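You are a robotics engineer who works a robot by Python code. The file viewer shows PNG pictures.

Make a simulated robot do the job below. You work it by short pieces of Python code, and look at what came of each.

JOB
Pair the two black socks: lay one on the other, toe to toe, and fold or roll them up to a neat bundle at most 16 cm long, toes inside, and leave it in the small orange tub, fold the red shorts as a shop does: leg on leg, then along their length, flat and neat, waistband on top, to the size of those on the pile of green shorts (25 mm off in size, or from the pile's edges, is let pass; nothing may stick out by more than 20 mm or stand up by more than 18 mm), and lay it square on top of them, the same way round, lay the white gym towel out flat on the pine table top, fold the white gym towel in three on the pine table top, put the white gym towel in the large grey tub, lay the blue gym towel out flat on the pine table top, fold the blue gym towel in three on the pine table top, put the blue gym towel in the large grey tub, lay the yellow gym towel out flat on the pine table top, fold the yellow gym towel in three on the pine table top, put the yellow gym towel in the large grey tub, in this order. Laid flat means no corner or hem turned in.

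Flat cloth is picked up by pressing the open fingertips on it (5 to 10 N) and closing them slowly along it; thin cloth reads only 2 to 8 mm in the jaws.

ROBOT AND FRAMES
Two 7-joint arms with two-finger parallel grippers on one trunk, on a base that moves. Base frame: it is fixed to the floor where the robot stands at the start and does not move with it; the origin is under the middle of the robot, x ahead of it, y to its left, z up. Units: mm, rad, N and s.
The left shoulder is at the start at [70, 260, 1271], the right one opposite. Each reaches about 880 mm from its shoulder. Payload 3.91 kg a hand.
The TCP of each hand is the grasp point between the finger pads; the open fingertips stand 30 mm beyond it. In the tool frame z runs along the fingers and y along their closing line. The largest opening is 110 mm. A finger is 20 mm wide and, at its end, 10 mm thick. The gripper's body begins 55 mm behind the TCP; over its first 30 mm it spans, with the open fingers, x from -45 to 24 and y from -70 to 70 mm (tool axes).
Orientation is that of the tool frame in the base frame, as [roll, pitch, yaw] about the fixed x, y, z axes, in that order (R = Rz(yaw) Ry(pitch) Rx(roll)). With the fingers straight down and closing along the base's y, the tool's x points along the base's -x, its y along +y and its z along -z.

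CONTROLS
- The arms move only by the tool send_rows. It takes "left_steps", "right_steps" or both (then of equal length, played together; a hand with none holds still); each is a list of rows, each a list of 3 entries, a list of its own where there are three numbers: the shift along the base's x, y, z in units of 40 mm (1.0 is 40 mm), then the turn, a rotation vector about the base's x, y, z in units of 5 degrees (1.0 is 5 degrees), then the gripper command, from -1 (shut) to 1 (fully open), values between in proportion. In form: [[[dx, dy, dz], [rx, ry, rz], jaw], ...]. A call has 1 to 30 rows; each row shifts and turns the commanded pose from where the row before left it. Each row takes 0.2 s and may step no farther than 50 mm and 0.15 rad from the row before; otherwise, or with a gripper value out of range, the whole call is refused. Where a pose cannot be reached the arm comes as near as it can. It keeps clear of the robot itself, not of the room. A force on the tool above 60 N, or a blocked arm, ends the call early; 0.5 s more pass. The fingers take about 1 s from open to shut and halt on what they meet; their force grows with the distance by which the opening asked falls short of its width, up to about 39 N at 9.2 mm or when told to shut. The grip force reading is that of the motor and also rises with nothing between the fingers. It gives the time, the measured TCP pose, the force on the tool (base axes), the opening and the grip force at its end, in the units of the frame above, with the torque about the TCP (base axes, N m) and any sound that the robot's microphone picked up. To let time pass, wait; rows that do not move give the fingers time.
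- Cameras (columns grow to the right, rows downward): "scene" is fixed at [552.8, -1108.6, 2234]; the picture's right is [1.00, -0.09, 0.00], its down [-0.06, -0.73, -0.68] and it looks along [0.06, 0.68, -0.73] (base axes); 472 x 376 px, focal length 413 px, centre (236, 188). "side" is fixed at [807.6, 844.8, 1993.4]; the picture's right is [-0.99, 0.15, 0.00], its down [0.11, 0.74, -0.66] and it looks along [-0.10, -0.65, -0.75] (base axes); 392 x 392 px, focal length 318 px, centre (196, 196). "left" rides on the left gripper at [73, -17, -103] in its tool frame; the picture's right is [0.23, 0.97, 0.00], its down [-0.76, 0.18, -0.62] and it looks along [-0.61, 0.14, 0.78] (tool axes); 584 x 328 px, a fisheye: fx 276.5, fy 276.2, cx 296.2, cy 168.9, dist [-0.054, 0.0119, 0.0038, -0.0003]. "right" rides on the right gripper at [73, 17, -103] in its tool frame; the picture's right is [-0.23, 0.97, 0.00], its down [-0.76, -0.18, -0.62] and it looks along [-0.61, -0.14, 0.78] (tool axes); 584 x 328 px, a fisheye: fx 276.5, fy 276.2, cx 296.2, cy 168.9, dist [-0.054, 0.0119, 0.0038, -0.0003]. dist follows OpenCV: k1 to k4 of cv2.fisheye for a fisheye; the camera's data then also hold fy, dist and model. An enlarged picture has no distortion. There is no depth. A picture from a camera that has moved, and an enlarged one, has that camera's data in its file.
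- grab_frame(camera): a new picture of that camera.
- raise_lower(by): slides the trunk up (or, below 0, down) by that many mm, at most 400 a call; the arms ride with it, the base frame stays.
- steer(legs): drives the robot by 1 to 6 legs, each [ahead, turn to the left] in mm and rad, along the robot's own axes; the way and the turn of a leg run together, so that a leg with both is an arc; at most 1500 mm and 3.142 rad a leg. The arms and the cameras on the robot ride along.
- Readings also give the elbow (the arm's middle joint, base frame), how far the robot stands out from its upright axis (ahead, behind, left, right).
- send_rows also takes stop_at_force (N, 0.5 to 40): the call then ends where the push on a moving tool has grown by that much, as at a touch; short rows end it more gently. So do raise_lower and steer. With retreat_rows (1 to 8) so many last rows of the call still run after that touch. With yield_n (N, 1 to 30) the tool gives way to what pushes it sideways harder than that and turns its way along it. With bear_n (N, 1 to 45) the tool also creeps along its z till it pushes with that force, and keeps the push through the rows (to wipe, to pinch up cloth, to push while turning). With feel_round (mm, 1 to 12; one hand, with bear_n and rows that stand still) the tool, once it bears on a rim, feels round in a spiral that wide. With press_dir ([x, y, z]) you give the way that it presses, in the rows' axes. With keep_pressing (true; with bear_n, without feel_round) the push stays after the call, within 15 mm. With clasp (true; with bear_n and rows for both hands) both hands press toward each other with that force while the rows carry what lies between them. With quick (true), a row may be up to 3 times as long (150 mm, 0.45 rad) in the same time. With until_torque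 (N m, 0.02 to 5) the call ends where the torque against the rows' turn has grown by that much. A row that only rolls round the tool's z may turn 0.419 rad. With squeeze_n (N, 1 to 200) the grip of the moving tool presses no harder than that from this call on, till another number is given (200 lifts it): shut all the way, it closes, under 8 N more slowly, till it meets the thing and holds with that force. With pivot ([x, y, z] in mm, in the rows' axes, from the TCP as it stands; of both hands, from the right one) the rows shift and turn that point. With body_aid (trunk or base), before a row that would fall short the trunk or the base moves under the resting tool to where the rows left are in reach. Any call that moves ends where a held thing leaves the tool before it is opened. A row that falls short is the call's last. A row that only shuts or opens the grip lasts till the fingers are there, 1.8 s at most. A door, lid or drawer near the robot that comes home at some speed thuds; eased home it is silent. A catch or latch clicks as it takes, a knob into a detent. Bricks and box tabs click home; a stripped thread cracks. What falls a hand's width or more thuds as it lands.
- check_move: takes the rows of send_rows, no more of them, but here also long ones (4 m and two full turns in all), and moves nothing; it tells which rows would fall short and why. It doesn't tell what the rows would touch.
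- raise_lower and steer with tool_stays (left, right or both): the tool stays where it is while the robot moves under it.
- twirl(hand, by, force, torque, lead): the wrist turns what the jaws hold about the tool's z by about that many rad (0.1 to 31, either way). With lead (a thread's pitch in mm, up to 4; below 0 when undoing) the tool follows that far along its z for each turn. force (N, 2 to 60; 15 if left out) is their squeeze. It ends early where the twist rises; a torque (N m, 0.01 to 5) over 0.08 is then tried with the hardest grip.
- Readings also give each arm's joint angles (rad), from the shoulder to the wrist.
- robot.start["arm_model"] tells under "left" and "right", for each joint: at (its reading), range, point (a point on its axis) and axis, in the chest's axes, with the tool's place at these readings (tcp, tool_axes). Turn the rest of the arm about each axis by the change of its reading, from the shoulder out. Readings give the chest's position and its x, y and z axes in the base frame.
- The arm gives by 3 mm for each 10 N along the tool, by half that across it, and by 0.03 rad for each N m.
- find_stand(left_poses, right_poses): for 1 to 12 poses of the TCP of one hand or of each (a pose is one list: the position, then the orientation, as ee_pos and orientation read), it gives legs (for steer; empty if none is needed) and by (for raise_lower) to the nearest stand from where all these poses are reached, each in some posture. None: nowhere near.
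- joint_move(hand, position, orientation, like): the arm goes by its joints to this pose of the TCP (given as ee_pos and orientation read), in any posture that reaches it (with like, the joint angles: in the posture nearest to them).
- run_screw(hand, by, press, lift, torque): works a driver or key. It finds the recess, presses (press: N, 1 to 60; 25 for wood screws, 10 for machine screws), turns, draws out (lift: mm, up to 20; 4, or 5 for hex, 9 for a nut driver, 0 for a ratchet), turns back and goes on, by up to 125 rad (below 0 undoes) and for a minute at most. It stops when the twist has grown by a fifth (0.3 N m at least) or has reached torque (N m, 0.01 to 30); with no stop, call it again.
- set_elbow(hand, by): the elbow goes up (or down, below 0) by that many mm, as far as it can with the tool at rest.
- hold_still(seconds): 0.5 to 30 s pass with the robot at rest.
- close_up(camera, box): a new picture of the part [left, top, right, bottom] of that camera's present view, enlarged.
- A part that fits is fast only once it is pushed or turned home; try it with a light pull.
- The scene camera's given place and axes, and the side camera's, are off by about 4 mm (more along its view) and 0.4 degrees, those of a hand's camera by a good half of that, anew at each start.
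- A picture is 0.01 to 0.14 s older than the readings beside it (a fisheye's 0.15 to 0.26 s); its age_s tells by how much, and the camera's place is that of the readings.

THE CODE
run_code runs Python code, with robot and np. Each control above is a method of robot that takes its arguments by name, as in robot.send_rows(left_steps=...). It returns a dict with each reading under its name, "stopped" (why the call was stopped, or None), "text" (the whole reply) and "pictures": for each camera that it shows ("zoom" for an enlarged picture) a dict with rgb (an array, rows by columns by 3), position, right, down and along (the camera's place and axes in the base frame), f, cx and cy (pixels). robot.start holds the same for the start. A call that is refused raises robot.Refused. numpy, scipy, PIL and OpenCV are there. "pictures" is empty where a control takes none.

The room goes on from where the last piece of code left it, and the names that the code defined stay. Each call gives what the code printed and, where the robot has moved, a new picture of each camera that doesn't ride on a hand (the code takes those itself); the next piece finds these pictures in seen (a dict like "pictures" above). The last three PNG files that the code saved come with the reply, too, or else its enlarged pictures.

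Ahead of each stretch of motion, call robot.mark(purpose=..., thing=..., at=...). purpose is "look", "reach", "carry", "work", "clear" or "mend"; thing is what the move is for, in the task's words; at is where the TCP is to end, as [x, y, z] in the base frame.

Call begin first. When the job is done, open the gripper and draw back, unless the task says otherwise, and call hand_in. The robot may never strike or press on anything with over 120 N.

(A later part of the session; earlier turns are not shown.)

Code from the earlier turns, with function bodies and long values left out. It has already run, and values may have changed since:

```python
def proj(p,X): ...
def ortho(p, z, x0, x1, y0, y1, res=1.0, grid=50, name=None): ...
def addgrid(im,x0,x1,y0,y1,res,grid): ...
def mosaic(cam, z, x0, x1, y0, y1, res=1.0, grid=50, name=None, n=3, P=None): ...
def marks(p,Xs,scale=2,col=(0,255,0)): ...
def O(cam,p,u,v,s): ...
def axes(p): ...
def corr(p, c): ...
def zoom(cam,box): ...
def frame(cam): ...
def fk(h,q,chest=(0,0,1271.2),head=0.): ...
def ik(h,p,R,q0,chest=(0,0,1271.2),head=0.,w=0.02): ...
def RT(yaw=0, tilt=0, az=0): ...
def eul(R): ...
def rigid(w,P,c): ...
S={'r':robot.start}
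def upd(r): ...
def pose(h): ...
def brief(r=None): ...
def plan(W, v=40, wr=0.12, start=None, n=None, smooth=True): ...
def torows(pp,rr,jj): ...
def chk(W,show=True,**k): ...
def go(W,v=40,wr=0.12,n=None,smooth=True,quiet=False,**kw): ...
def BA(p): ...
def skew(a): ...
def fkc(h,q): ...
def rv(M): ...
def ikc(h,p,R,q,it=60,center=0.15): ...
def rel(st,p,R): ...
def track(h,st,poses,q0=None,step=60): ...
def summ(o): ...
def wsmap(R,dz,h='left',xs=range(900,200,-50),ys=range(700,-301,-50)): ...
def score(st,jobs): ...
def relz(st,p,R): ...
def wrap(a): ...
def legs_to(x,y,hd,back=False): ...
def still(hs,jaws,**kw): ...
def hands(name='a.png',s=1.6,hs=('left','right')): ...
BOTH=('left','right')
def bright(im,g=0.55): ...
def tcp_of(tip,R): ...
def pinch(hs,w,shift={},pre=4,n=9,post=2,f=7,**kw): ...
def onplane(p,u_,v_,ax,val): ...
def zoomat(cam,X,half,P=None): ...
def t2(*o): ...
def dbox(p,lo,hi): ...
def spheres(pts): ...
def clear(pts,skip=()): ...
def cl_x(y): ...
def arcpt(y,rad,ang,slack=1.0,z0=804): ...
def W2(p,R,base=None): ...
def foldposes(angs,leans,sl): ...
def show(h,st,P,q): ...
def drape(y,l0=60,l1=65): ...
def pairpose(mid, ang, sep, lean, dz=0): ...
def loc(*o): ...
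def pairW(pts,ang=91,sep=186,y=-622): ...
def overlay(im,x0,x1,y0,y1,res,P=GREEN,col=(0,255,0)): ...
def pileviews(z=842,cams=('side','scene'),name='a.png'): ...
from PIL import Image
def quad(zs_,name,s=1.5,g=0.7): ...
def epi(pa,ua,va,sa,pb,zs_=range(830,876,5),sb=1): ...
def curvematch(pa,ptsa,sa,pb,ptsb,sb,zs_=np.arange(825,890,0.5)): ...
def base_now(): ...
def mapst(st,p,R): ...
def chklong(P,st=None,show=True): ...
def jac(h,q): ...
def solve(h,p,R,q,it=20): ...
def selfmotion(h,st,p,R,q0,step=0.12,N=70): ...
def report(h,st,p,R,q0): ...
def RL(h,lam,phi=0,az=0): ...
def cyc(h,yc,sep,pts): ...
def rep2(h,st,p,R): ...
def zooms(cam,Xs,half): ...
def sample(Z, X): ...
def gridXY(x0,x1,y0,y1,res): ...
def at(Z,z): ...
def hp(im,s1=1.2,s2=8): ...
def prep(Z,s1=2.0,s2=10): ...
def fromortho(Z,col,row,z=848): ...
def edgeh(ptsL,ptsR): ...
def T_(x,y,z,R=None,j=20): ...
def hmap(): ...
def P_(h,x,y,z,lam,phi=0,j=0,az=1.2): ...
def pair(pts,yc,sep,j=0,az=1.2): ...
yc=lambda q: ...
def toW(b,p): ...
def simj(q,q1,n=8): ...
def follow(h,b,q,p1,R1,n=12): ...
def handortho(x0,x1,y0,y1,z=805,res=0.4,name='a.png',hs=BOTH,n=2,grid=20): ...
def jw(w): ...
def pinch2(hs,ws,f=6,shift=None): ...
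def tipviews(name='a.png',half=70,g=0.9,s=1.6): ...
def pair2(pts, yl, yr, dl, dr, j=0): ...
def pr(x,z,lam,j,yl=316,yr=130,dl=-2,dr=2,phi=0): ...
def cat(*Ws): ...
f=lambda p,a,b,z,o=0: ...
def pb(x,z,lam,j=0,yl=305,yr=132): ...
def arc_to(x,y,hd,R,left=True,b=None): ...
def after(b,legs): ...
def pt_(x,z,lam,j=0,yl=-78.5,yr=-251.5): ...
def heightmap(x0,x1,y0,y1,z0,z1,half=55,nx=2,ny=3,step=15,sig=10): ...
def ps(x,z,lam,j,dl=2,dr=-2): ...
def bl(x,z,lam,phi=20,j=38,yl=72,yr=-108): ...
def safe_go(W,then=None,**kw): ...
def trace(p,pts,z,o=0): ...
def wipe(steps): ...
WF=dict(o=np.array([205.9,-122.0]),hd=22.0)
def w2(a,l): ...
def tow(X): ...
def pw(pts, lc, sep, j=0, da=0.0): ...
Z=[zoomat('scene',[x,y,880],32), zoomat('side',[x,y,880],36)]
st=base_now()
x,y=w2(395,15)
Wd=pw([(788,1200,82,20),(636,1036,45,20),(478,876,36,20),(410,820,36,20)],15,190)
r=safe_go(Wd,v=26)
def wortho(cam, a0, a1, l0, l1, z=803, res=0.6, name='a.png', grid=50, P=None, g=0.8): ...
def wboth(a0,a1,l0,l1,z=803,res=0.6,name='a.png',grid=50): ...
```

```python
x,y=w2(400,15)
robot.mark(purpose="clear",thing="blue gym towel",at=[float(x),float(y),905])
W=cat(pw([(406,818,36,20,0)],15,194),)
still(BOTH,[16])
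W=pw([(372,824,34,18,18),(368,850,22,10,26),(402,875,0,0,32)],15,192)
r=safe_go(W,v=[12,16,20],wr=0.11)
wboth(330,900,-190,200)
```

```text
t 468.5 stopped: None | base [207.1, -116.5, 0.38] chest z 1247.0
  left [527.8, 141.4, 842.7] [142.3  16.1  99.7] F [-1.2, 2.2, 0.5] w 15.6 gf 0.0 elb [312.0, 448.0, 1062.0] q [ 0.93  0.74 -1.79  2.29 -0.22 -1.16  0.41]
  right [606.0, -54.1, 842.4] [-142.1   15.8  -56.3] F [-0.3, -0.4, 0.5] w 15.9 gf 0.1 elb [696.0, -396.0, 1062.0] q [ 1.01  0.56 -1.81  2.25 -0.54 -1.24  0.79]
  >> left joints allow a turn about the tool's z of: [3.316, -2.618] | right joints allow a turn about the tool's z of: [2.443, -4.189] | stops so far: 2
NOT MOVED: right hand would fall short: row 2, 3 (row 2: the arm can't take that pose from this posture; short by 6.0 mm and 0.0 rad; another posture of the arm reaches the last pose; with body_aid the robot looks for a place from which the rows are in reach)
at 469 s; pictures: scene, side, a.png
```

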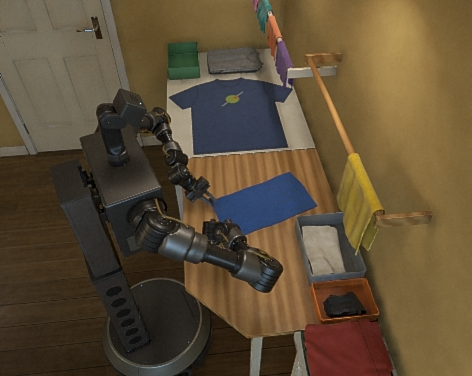

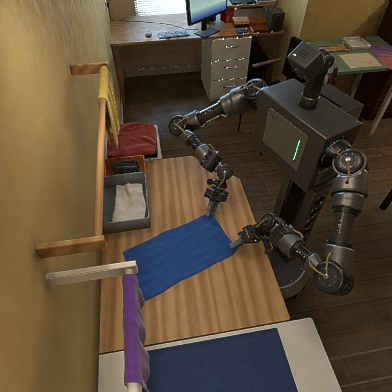

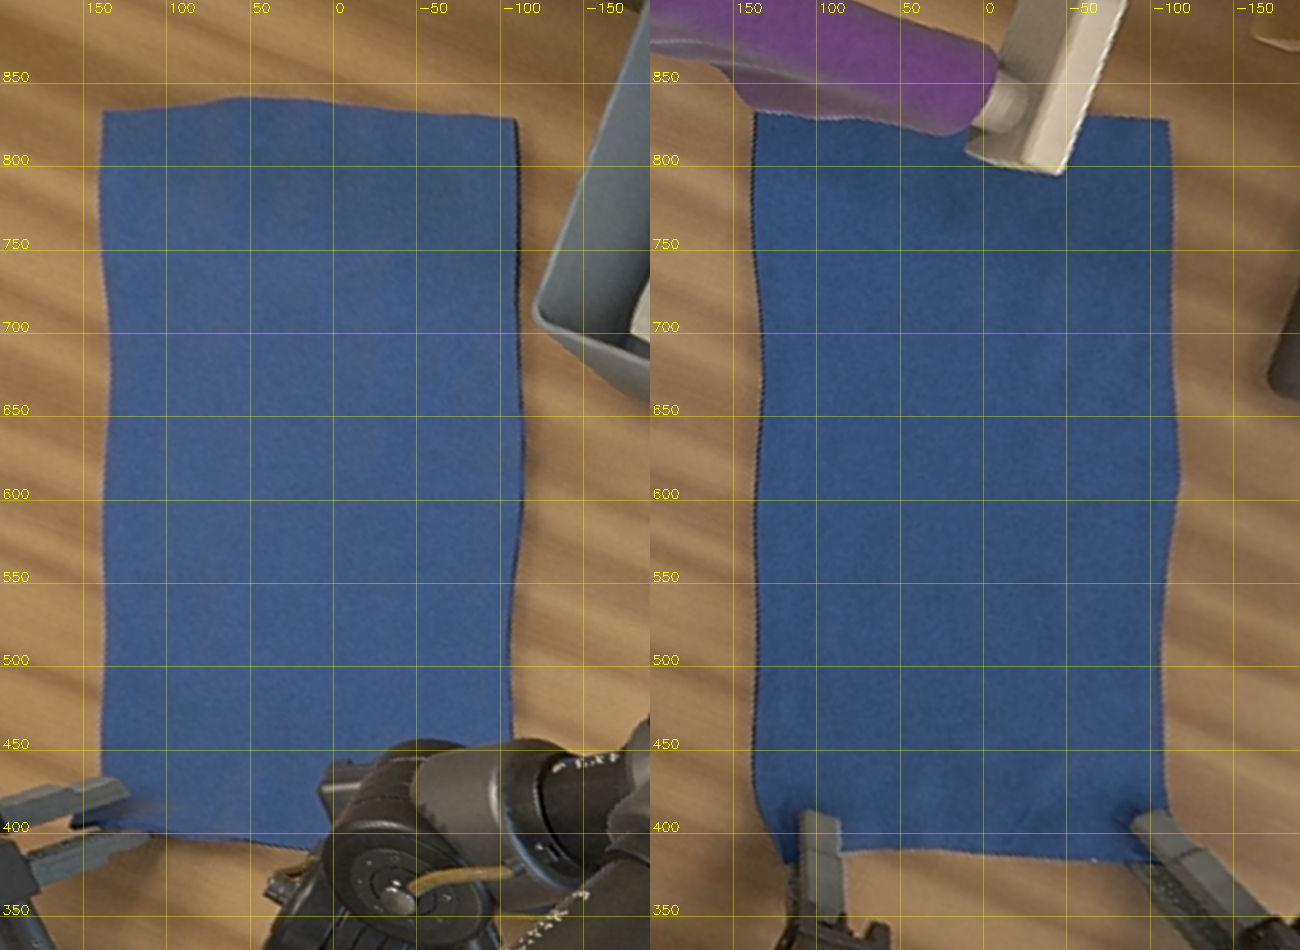

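```python
W=pw([(376,822,25,14,18),(372,850,14,7,26),(402,875,0,0,32)],15,192)
r=safe_go(W,v=[12,16,20],wr=0.11)
if r is not None: wboth(330,900,-190,200)
```

```text
t 471.1 stopped: None | base [207.1, -116.5, 0.38] chest z 1246.3
  left [540.1, 134.6, 905.3] [-180.    -0.4  111.8] F [-0.1, -0.4, 0.5] w 31.7 gf 0.1 elb [502.0, 340.0, 1274.0] q [ 1.68  0.23 -2.04  2.1  -1.14 -0.12  1.81]
  right [610.1, -43.2, 905.1] [179.9   0.3 -68.2] F [-0.3, -0.1, 0.3] w 32.8 gf 0.0 elb [732.0, -226.0, 1256.0] q [ 1.62  0.16 -1.95  2.03 -1.21 -0.11  1.84]
  >> left joints allow a turn about the tool's z of: [4.887, -1.222] | right joints allow a turn about the tool's z of: [1.047, -4.887] | stops so far: 2
  off: {'left': [0.8, -1.1, 0.3], 'right': [-0.4, -0.6, 0.1]} 9 rows
at 471 s; pictures: scene, side, a.png
```

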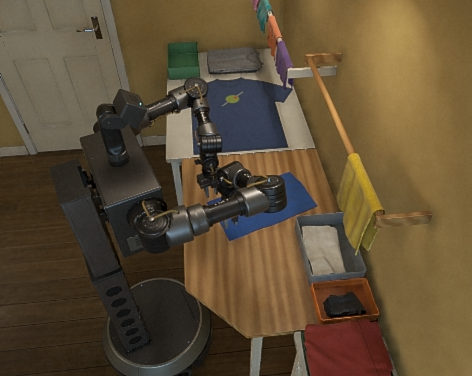

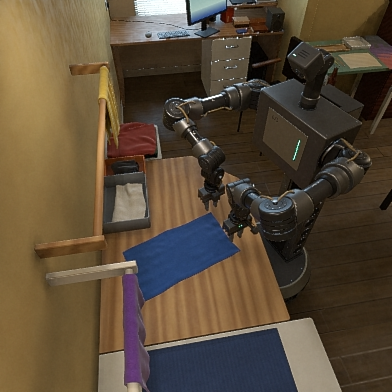

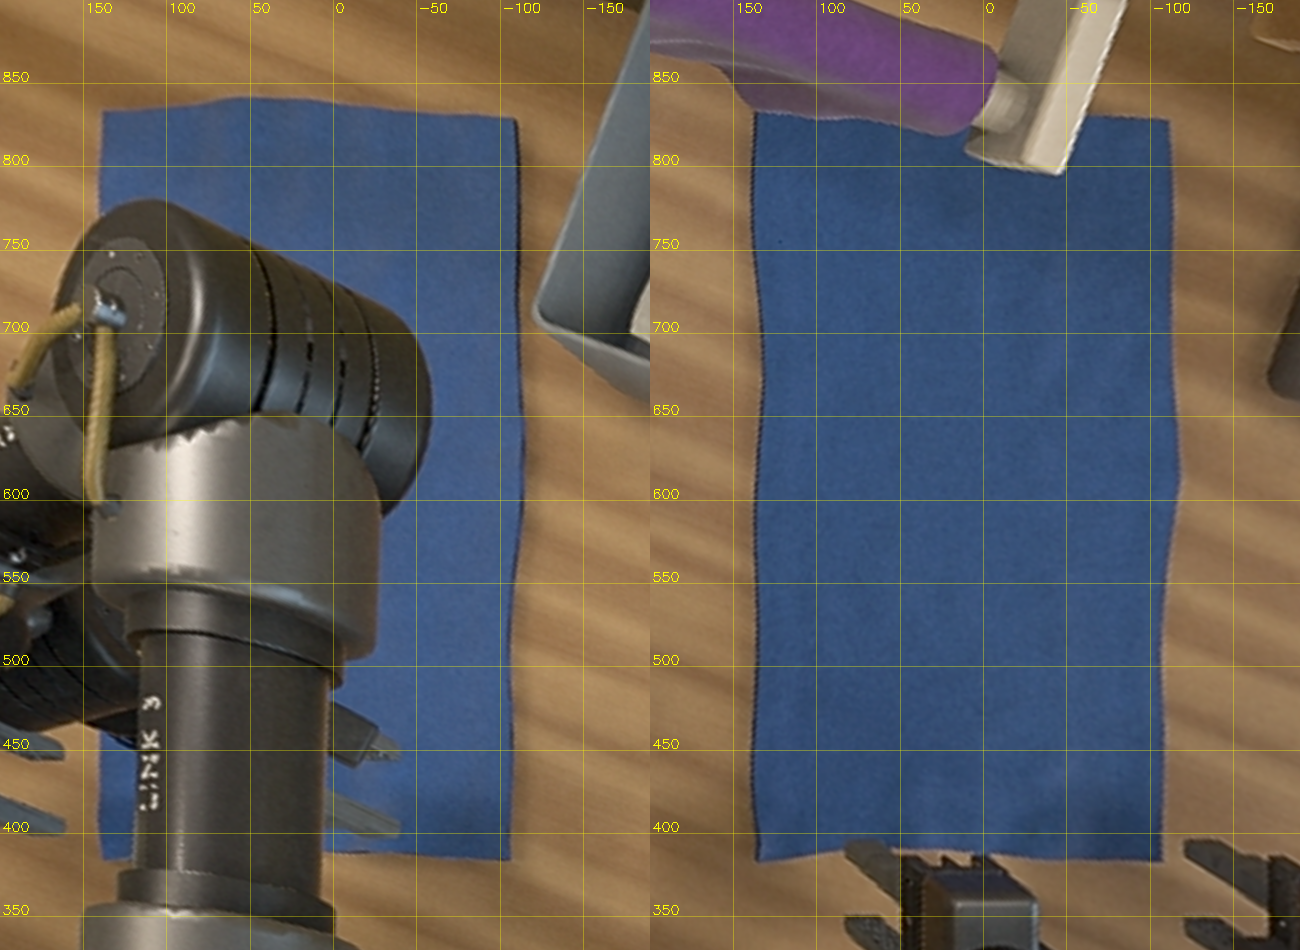

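```python
ims=[]
for h,l0,l1 in (('left',30,170),('right',-140,0)):
    ims.append(wortho(h,350,470,l0,l1,z=804,res=0.22,name=None,grid=10,P=frame(h),g=0.6))
Image.fromarray(np.hstack(ims)).save('a.png')
hands('b.png',1.4)
for a,lam in ((645,0),(655,0),(665,0),(665,5),(675,8)):
    print(a,lam,end=': '); chklong(pw([(500,860,0),(a,850,lam),(a,802,lam)],15,192))
for a in (340,350): 
    print(a,end=': '); chklong(pw([(408,806,0),(385,860,0),(a,968,0),(a+20,928,0)],15,192))
```

```text
645 0: every row is in reach
655 0: every row is in reach
665 0: right hand would fall short: row 3 (row 3: joint 3 at its end (1 is at the shoulder); short by 8.0 mm and 0.0 rad; another posture of the arm reaches the last pose; with body_aid the robot looks for a place from which the rows are in reach)
665 5: every row is in reach
675 8: every row is in reach
340: every row is in reach
350: every row is in reach
at 471 s; pictures: scene, side, a.png, b.png
```

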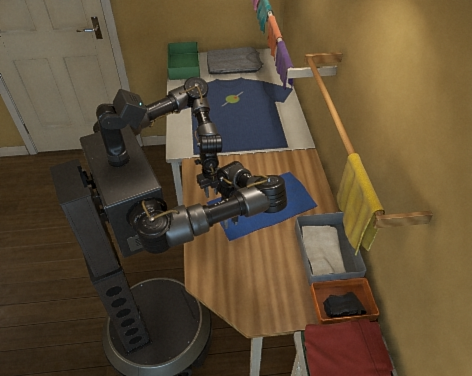

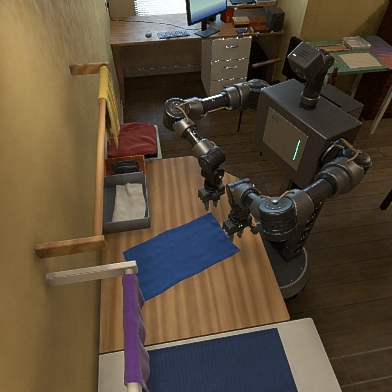

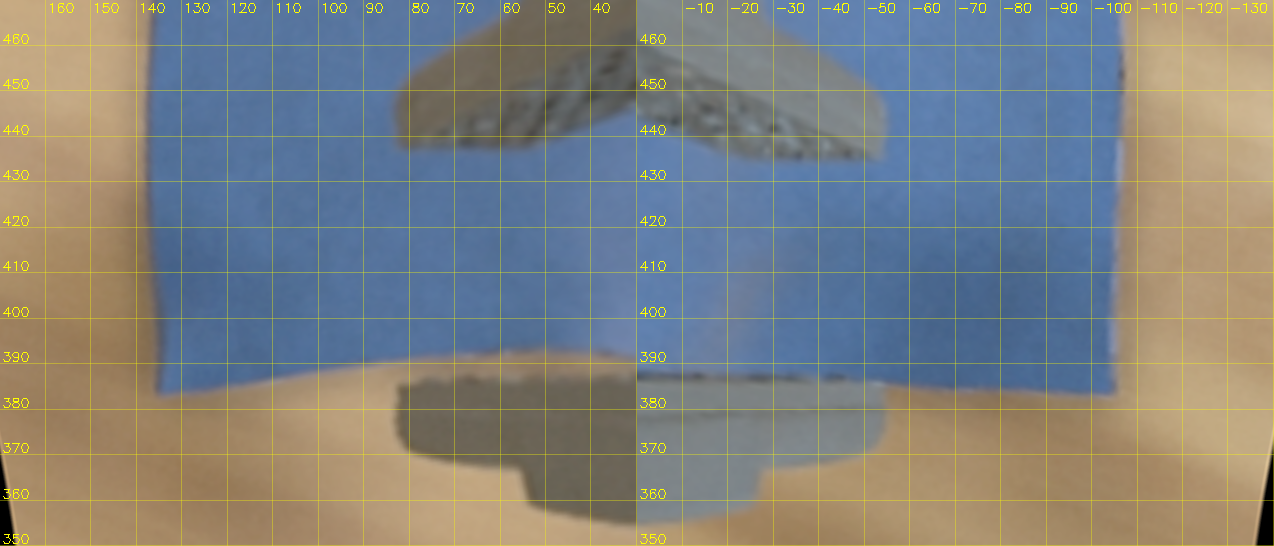

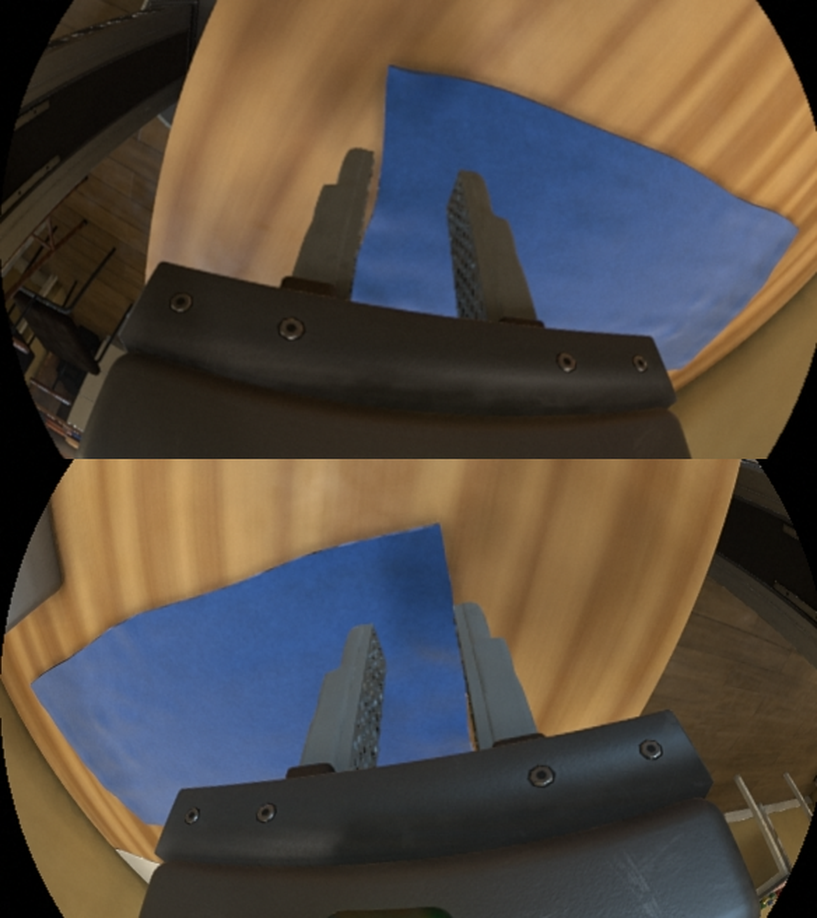

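```python
x,y=w2(409,15.5)
robot.mark(purpose="reach",thing="blue gym towel",at=[float(x),float(y),836])
W=pw([(408.5,825,0,0,32),(408.5,806,0,0,32)],15.5,187,da=2.5)
r=safe_go(W,v=[26,10])
pinch2(BOTH,[32,32,32,25,18,0,0])
tipviews('a.png',70,s=1.4,g=0.7)
wboth(330,900,-190,200,name='b.png')
```

```text
t 472.6 stopped: None | base [207.1, -116.5, 0.38] chest z 1247.7
  left [546.8, 137.2, 835.3] [179.9   0.4 111. ] F [-0.1, -0.3, 0.8] w 31.7 gf 0.1 elb [502.0, 339.0, 1215.0] q [ 1.52  0.23 -2.1   1.95 -1.07 -0.23  1.66]
  right [614.4, -36.7, 835.8] [-179.9   -0.2  -69. ] F [-0.3, -0.3, 0.6] w 29.9 gf 0.0 elb [726.0, -214.0, 1203.0] q [ 1.49  0.12 -2.03  1.87 -1.15 -0.22  1.74]
  >> left joints allow a turn about the tool's z of: [4.712, -1.396] | right joints allow a turn about the tool's z of: [1.222, -4.887] | stops so far: 2
  off: {'left': [-0.4, 0.5, -0.7], 'right': [0.2, 1.2, -0.2]} 4 rows
t 479.6 stopped: None | base [207.1, -116.5, 0.38] chest z 1247.7
  left [546.9, 136.9, 833.8] [179.9   0.4 111. ] F [-0.2, -1.6, 5.6] w 0.5 gf 2.0 elb [502.0, 339.0, 1213.0] q [ 1.52  0.23 -2.1   1.94 -1.07 -0.24  1.66]
  right [614.5, -37.0, 833.8] [-179.9    0.   -69.2] F [-0.3, 1.3, 5.9] w 3.9 gf 39.4 elb [726.0, -216.0, 1200.0] q [ 1.48  0.12 -2.03  1.86 -1.14 -0.22  1.73]
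  >> left joints allow a turn about the tool's z of: [4.712, -1.396] | right joints allow a turn about the tool's z of: [1.222, -4.887] | stops so far: 2
at 480 s; pictures: scene, side, a.png, b.png
```

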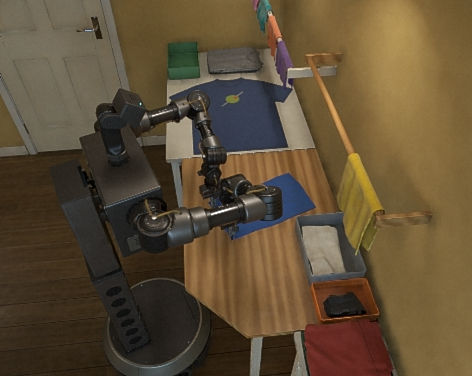

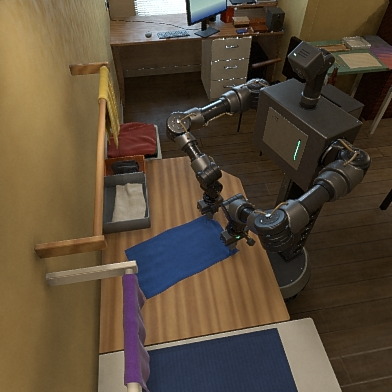

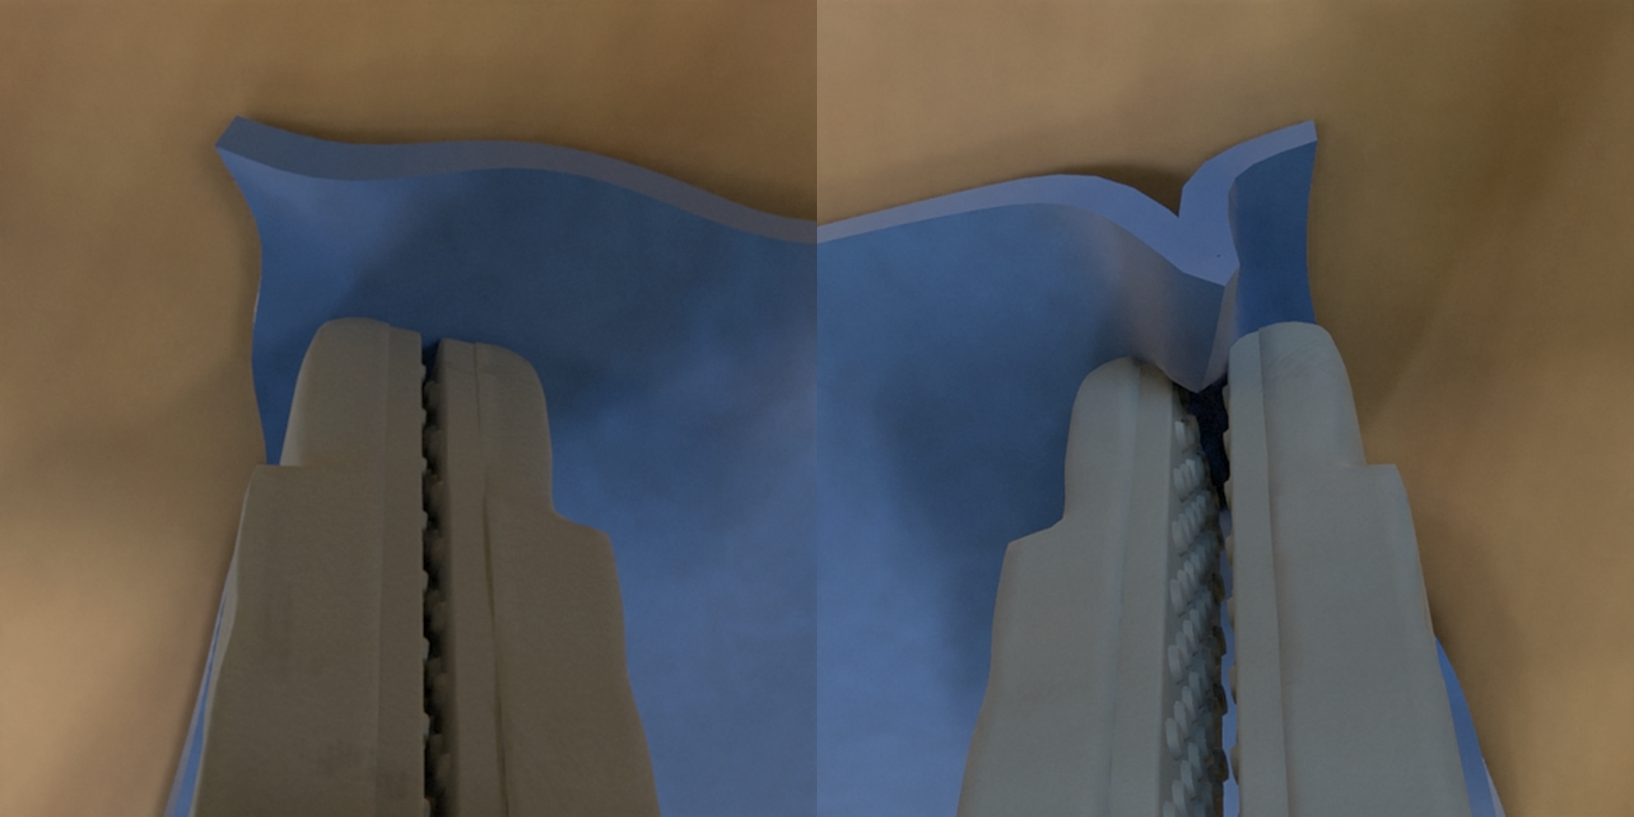

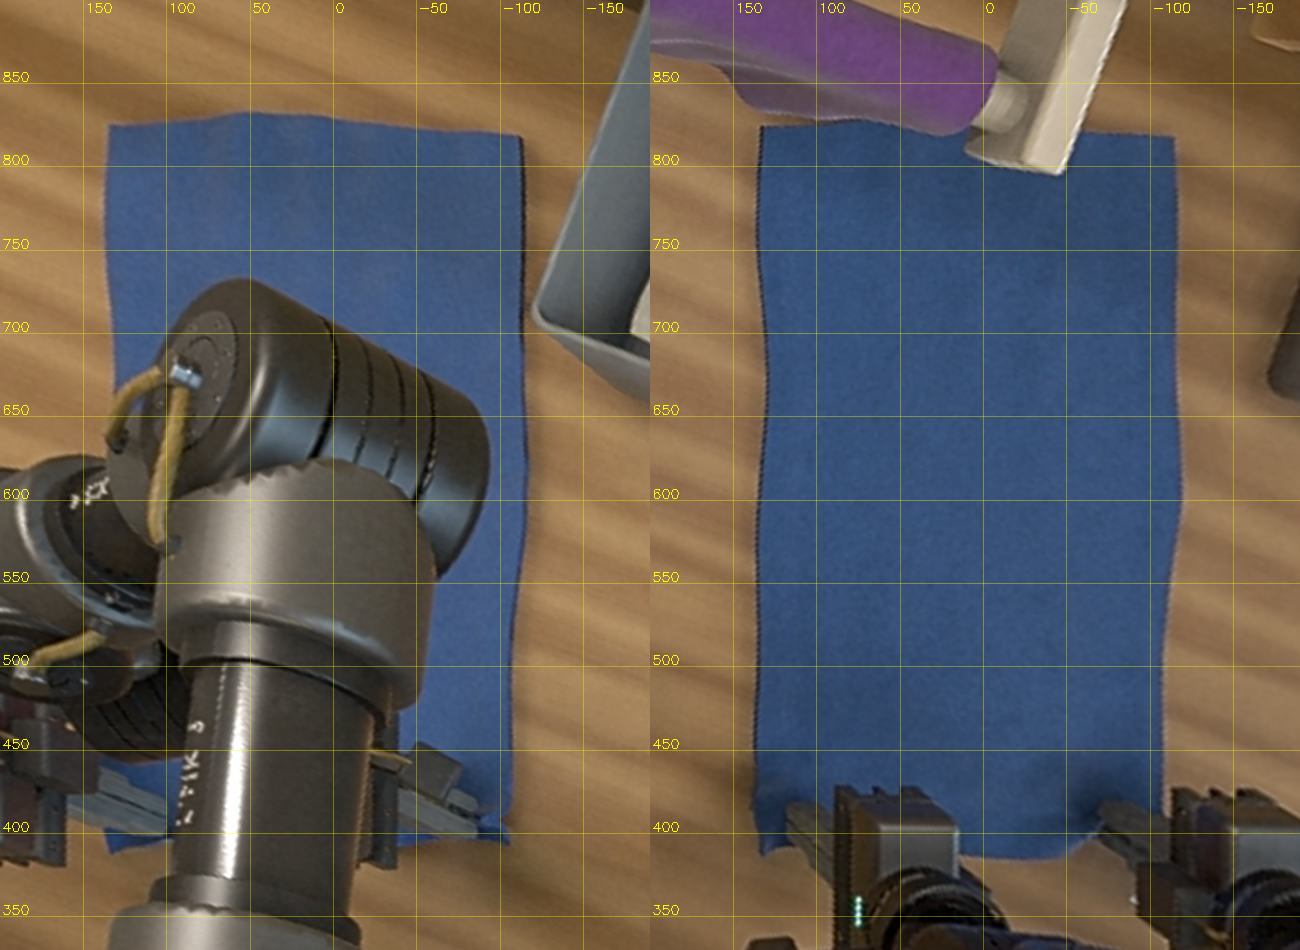

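```python
x,y=w2(417,110)
robot.mark(purpose="mend",thing="blue gym towel",at=[float(x),float(y),836])
def p1(h,a,l,z,lam=0,j=0,phi=0,dz=0):
    x,y=w2(a,l); return P_(h,x,y,z,lam,phi,j,WF['hd']+dz)
r=go({'left':[p1('left',411,109,816,0,0),p1('left',415,110,820,0,44)]},n=[1,3],smooth=False)
ims=[wortho('left',360,460,60,160,z=804,res=0.15,name=None,grid=10,P=frame('left'),g=0.6)]
Image.fromarray(np.hstack(ims)).save('a.png')
tipviews('b.png',70,s=1.4,g=0.7)
```

```text
t 480.7 stopped: None | base [207.1, -116.5, 0.38] chest z 1247.7
  left [551.2, 140.2, 847.0] [ 1.800e+02 -1.000e-01  1.117e+02] F [0.1, -0.3, 0.4] w 43.7 gf 0.1 elb [503.0, 340.0, 1224.0] q [ 1.55  0.23 -2.08  1.95 -1.09 -0.2   1.68]
  right [614.6, -36.9, 833.8] [-180.     0.   -69.2] F [-0.7, 0.8, 5.9] w 3.9 gf 39.4 elb [726.0, -216.0, 1200.0] q [ 1.48  0.12 -2.03  1.87 -1.14 -0.22  1.73]
  >> left joints allow a turn about the tool's z of: [4.712, -1.396] | stops so far: 2
  off: {'left': [-0.5, 0.6, -3.0]} 4 rows
at 481 s; pictures: scene, side, a.png, b.png
```

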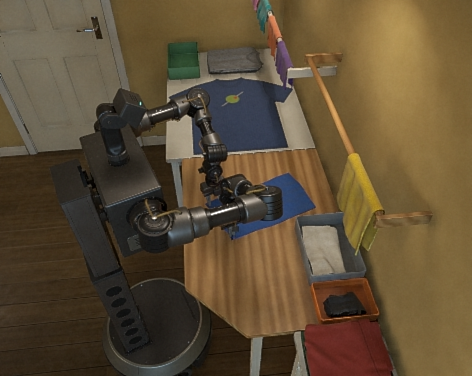

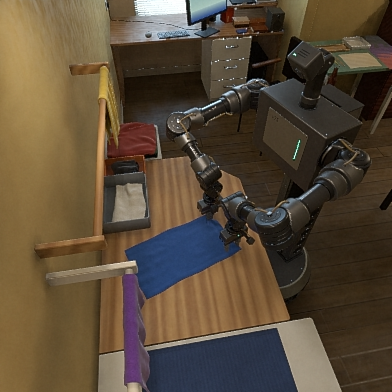

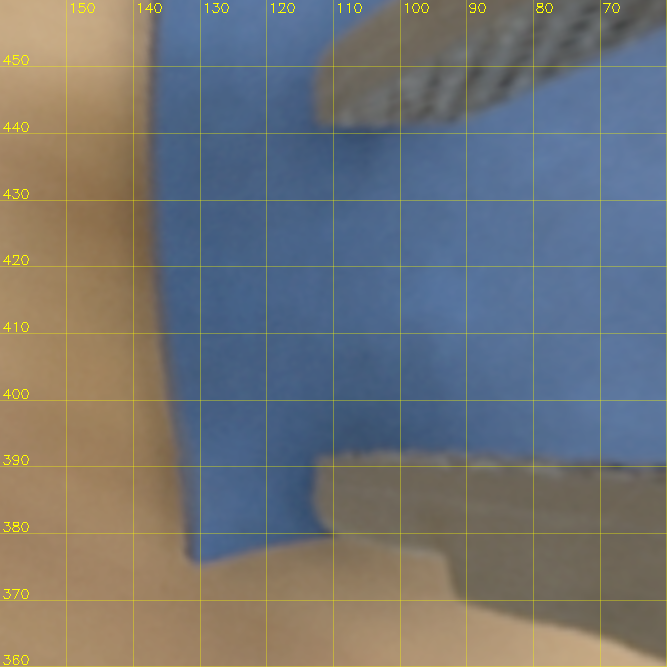

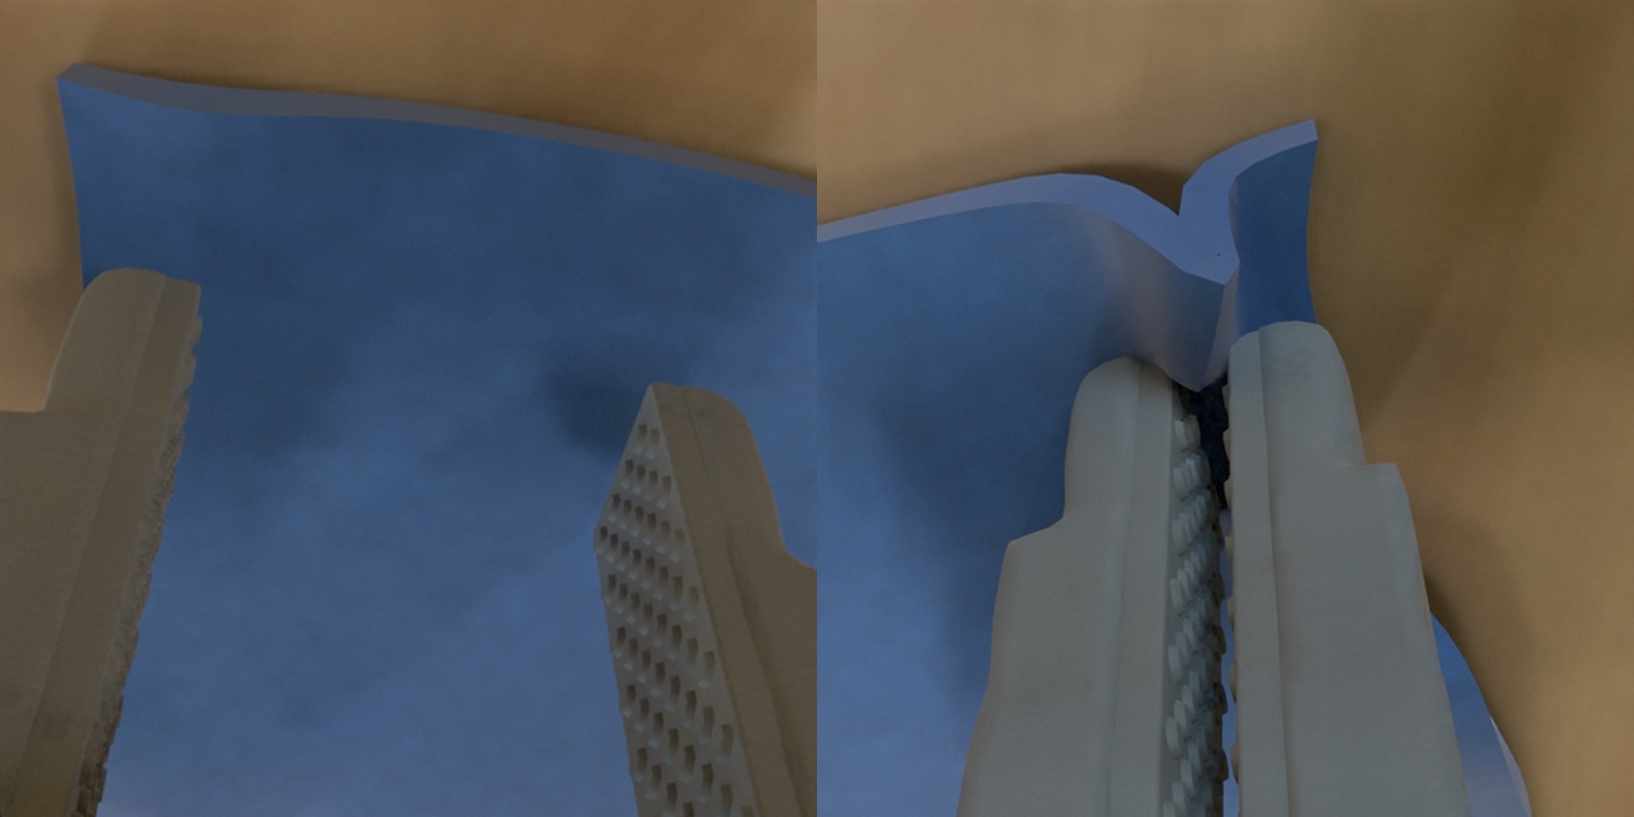

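```python
r=go({'left':[p1('left',408.5,110,806,0,44)]},n=[2],quiet=True)
pinch2(('left',),[44,44,44,36,28,20,0,0],f=7)
tipviews('a.png',70,s=1.4,g=0.7)
```

```text
t 484.9 stopped: None | base [207.1, -116.5, 0.38] chest z 1247.7
  left [546.3, 136.6, 833.7] [1.799e+02 1.000e-01 1.117e+02] F [1.9, 0.0, 5.4] w 4.2 gf 39.2 elb [502.0, 338.0, 1211.0] q [ 1.51  0.23 -2.09  1.94 -1.09 -0.24  1.67]
  right [614.6, -37.0, 833.7] [-180.     0.   -69.2] F [-0.6, 1.0, 6.6] w 3.9 gf 39.0 elb [726.0, -216.0, 1200.0] q [ 1.48  0.12 -2.03  1.86 -1.14 -0.22  1.73]
  >> left joints allow a turn about the tool's z of: [4.712, -1.396] | stops so far: 2
at 485 s; pictures: scene, side, a.png
```

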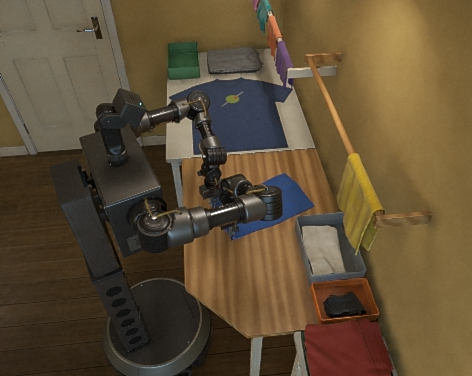

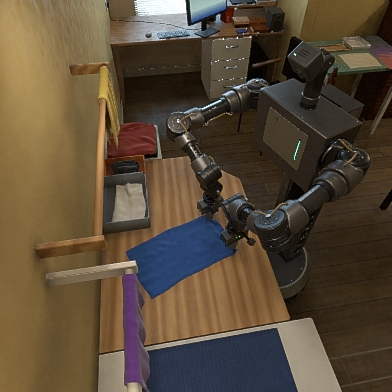

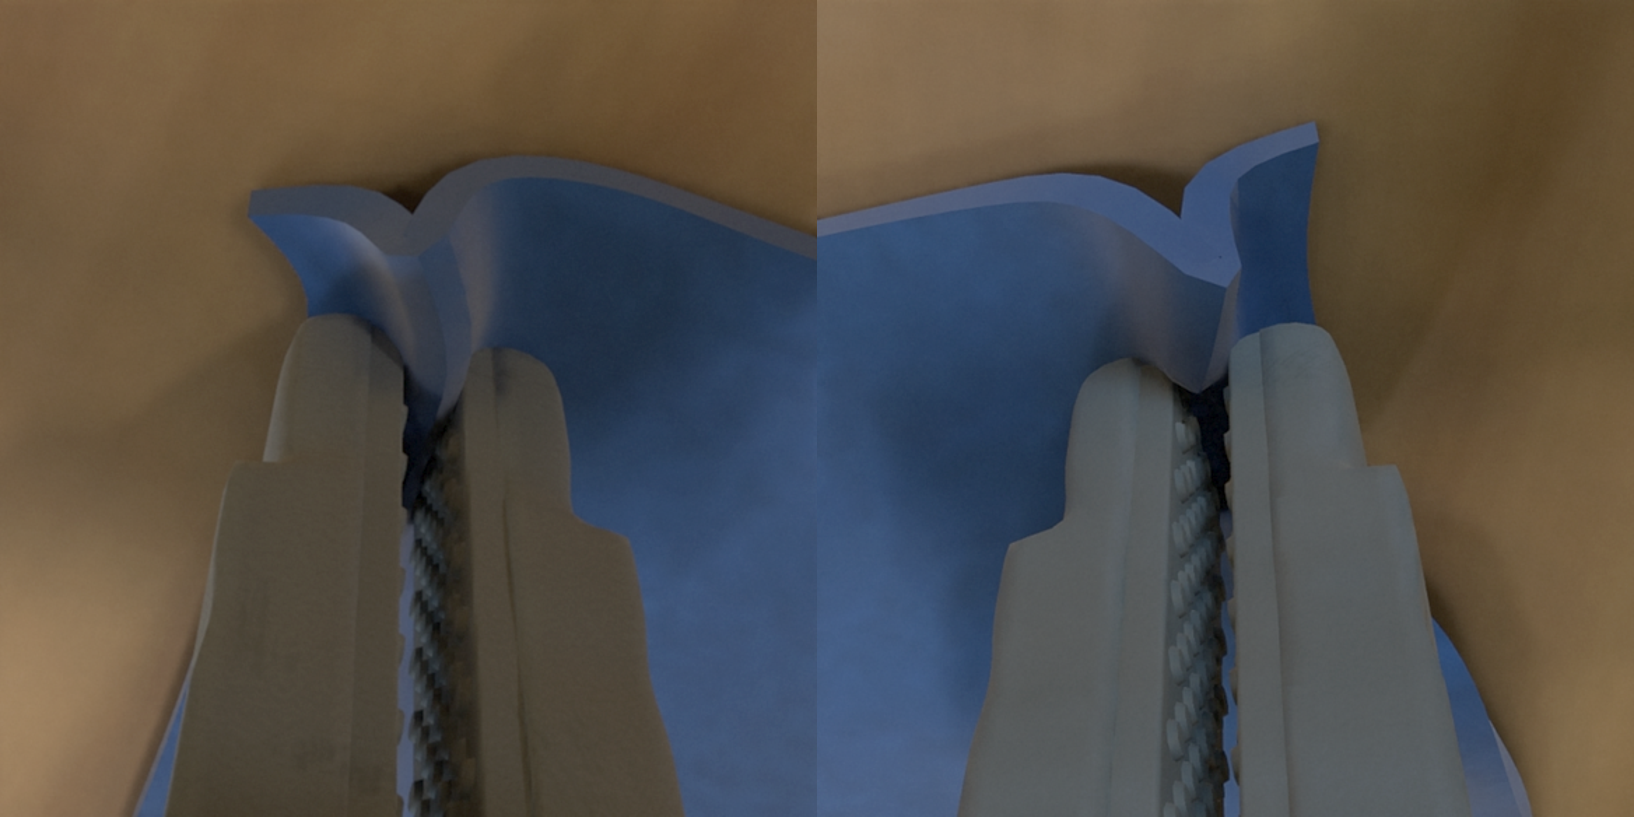

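```python
x,y=w2(352,15.5)
robot.mark(purpose="work",thing="blue gym towel",at=[float(x),float(y),998])
W=pw([(398,835,0),(372,905,0),(354,968,0)],15.5,188,da=7)
r=safe_go(W,v=[14,22,20])
wboth(280,850,-190,200,name='b.png')
hands('a.png',1.4)
```

```text
t 487.5 stopped: None | base [207.1, -116.5, 0.38] chest z 1245.7
  left [497.9, 118.7, 995.0] [-1.799e+02  1.000e-01  1.097e+02] F [0.2, -0.6, 0.1] w 3.9 gf 39.1 elb [489.0, 338.0, 1345.0] q [ 1.87  0.25 -1.88  2.36 -1.2   0.04  2.04]
  right [561.6, -59.6, 995.4] [180.   -0.3 -70.2] F [-0.3, 0.8, 0.2] w 3.9 gf 38.9 elb [716.0, -216.0, 1344.0] q [ 1.86  0.12 -1.85  2.3  -1.21  0.06  2.18]
  >> left joints allow a turn about the tool's z of: [5.061, -0.873] | right joints allow a turn about the tool's z of: [0.698, -5.061] | stops so far: 2
  off: {'left': [-0.6, 0.9, -3.0], 'right': [-0.1, -0.2, -2.6]} 11 rows
at 488 s; pictures: scene, side, b.png, a.png
```

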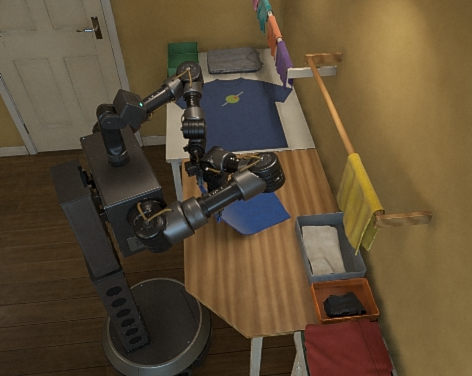

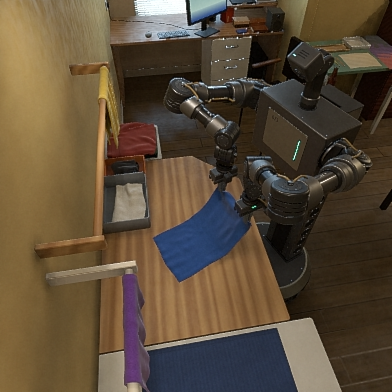

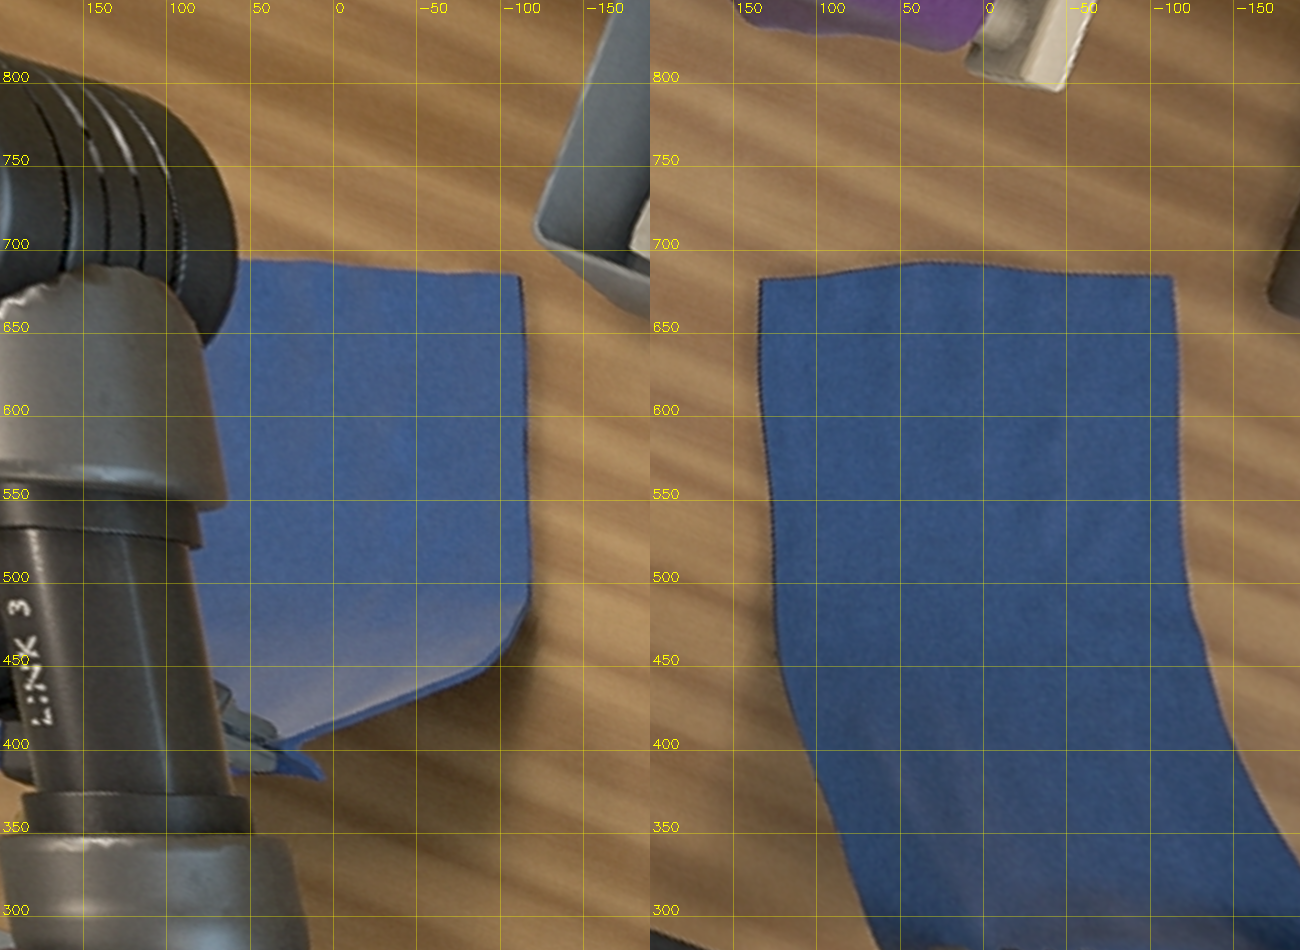

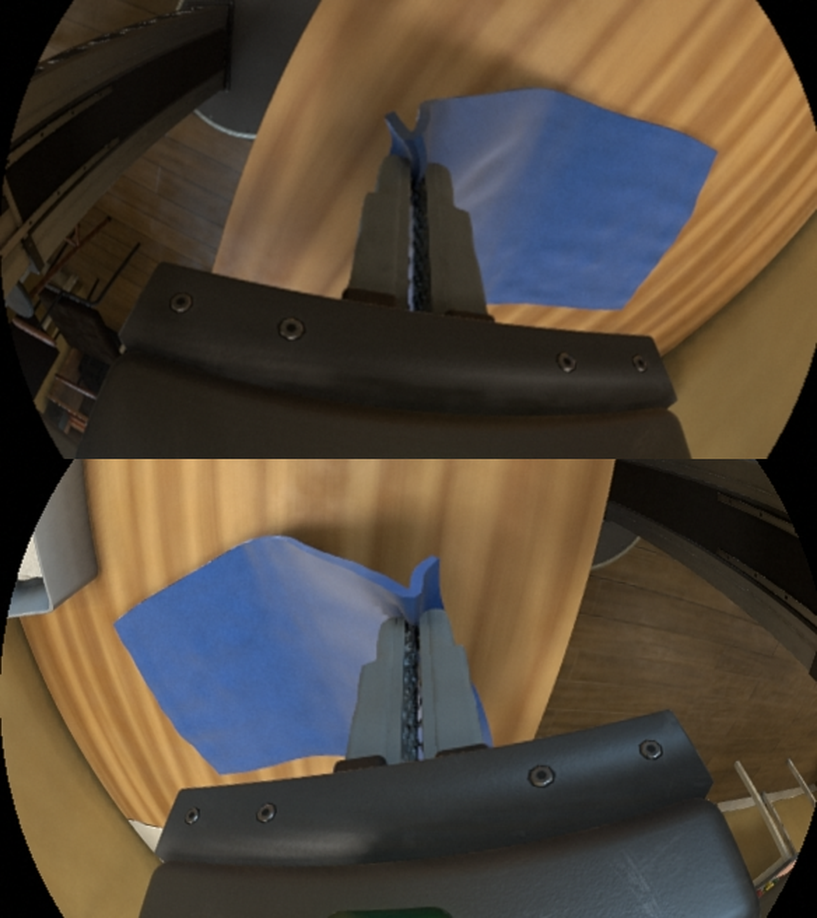

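```python
x,y=w2(495,5)
robot.mark(purpose="work",thing="blue gym towel",at=[float(x),float(y),853])
W=cat(pw([(378,928,0)],10,188,da=2),pw([(427,886,-3)],6,188,da=-4),pw([(466,845,-8),(490,823,-10)],5,188,da=-7))
r=safe_go(W,v=[16,20,18,11])
wboth(280,850,-190,200,z=806,name='b.png')
tipviews('a.png',80,s=1.4,g=0.7)
```

```text
t 491.4 stopped: None | base [207.1, -116.5, 0.38] chest z 1246.9
  left [626.9, 157.3, 852.4] [-1.700e+02 -1.000e-01  1.139e+02] F [-0.2, -0.9, 0.6] w 3.9 gf 39.3 elb [516.0, 317.0, 1228.0] q [ 1.56  0.16 -2.07  1.51 -1.1   0.19  1.39]
  right [703.5, -14.0, 852.0] [169.9   0.4 -66.3] F [-0.7, 0.2, 0.4] w 3.6 gf 39.4 elb [725.0, -206.0, 1228.0] q [ 1.56  0.1  -2.08  1.43 -1.1   0.23  1.31]
  >> left joints allow a turn about the tool's z of: [4.538, -1.745] | right joints allow a turn about the tool's z of: [1.745, -4.538] | stops so far: 2
  off: {'left': [-0.0, -0.7, -0.1], 'right': [0.3, -0.0, -0.5]} 15 rows
at 491 s; pictures: scene, side, b.png, a.png
```

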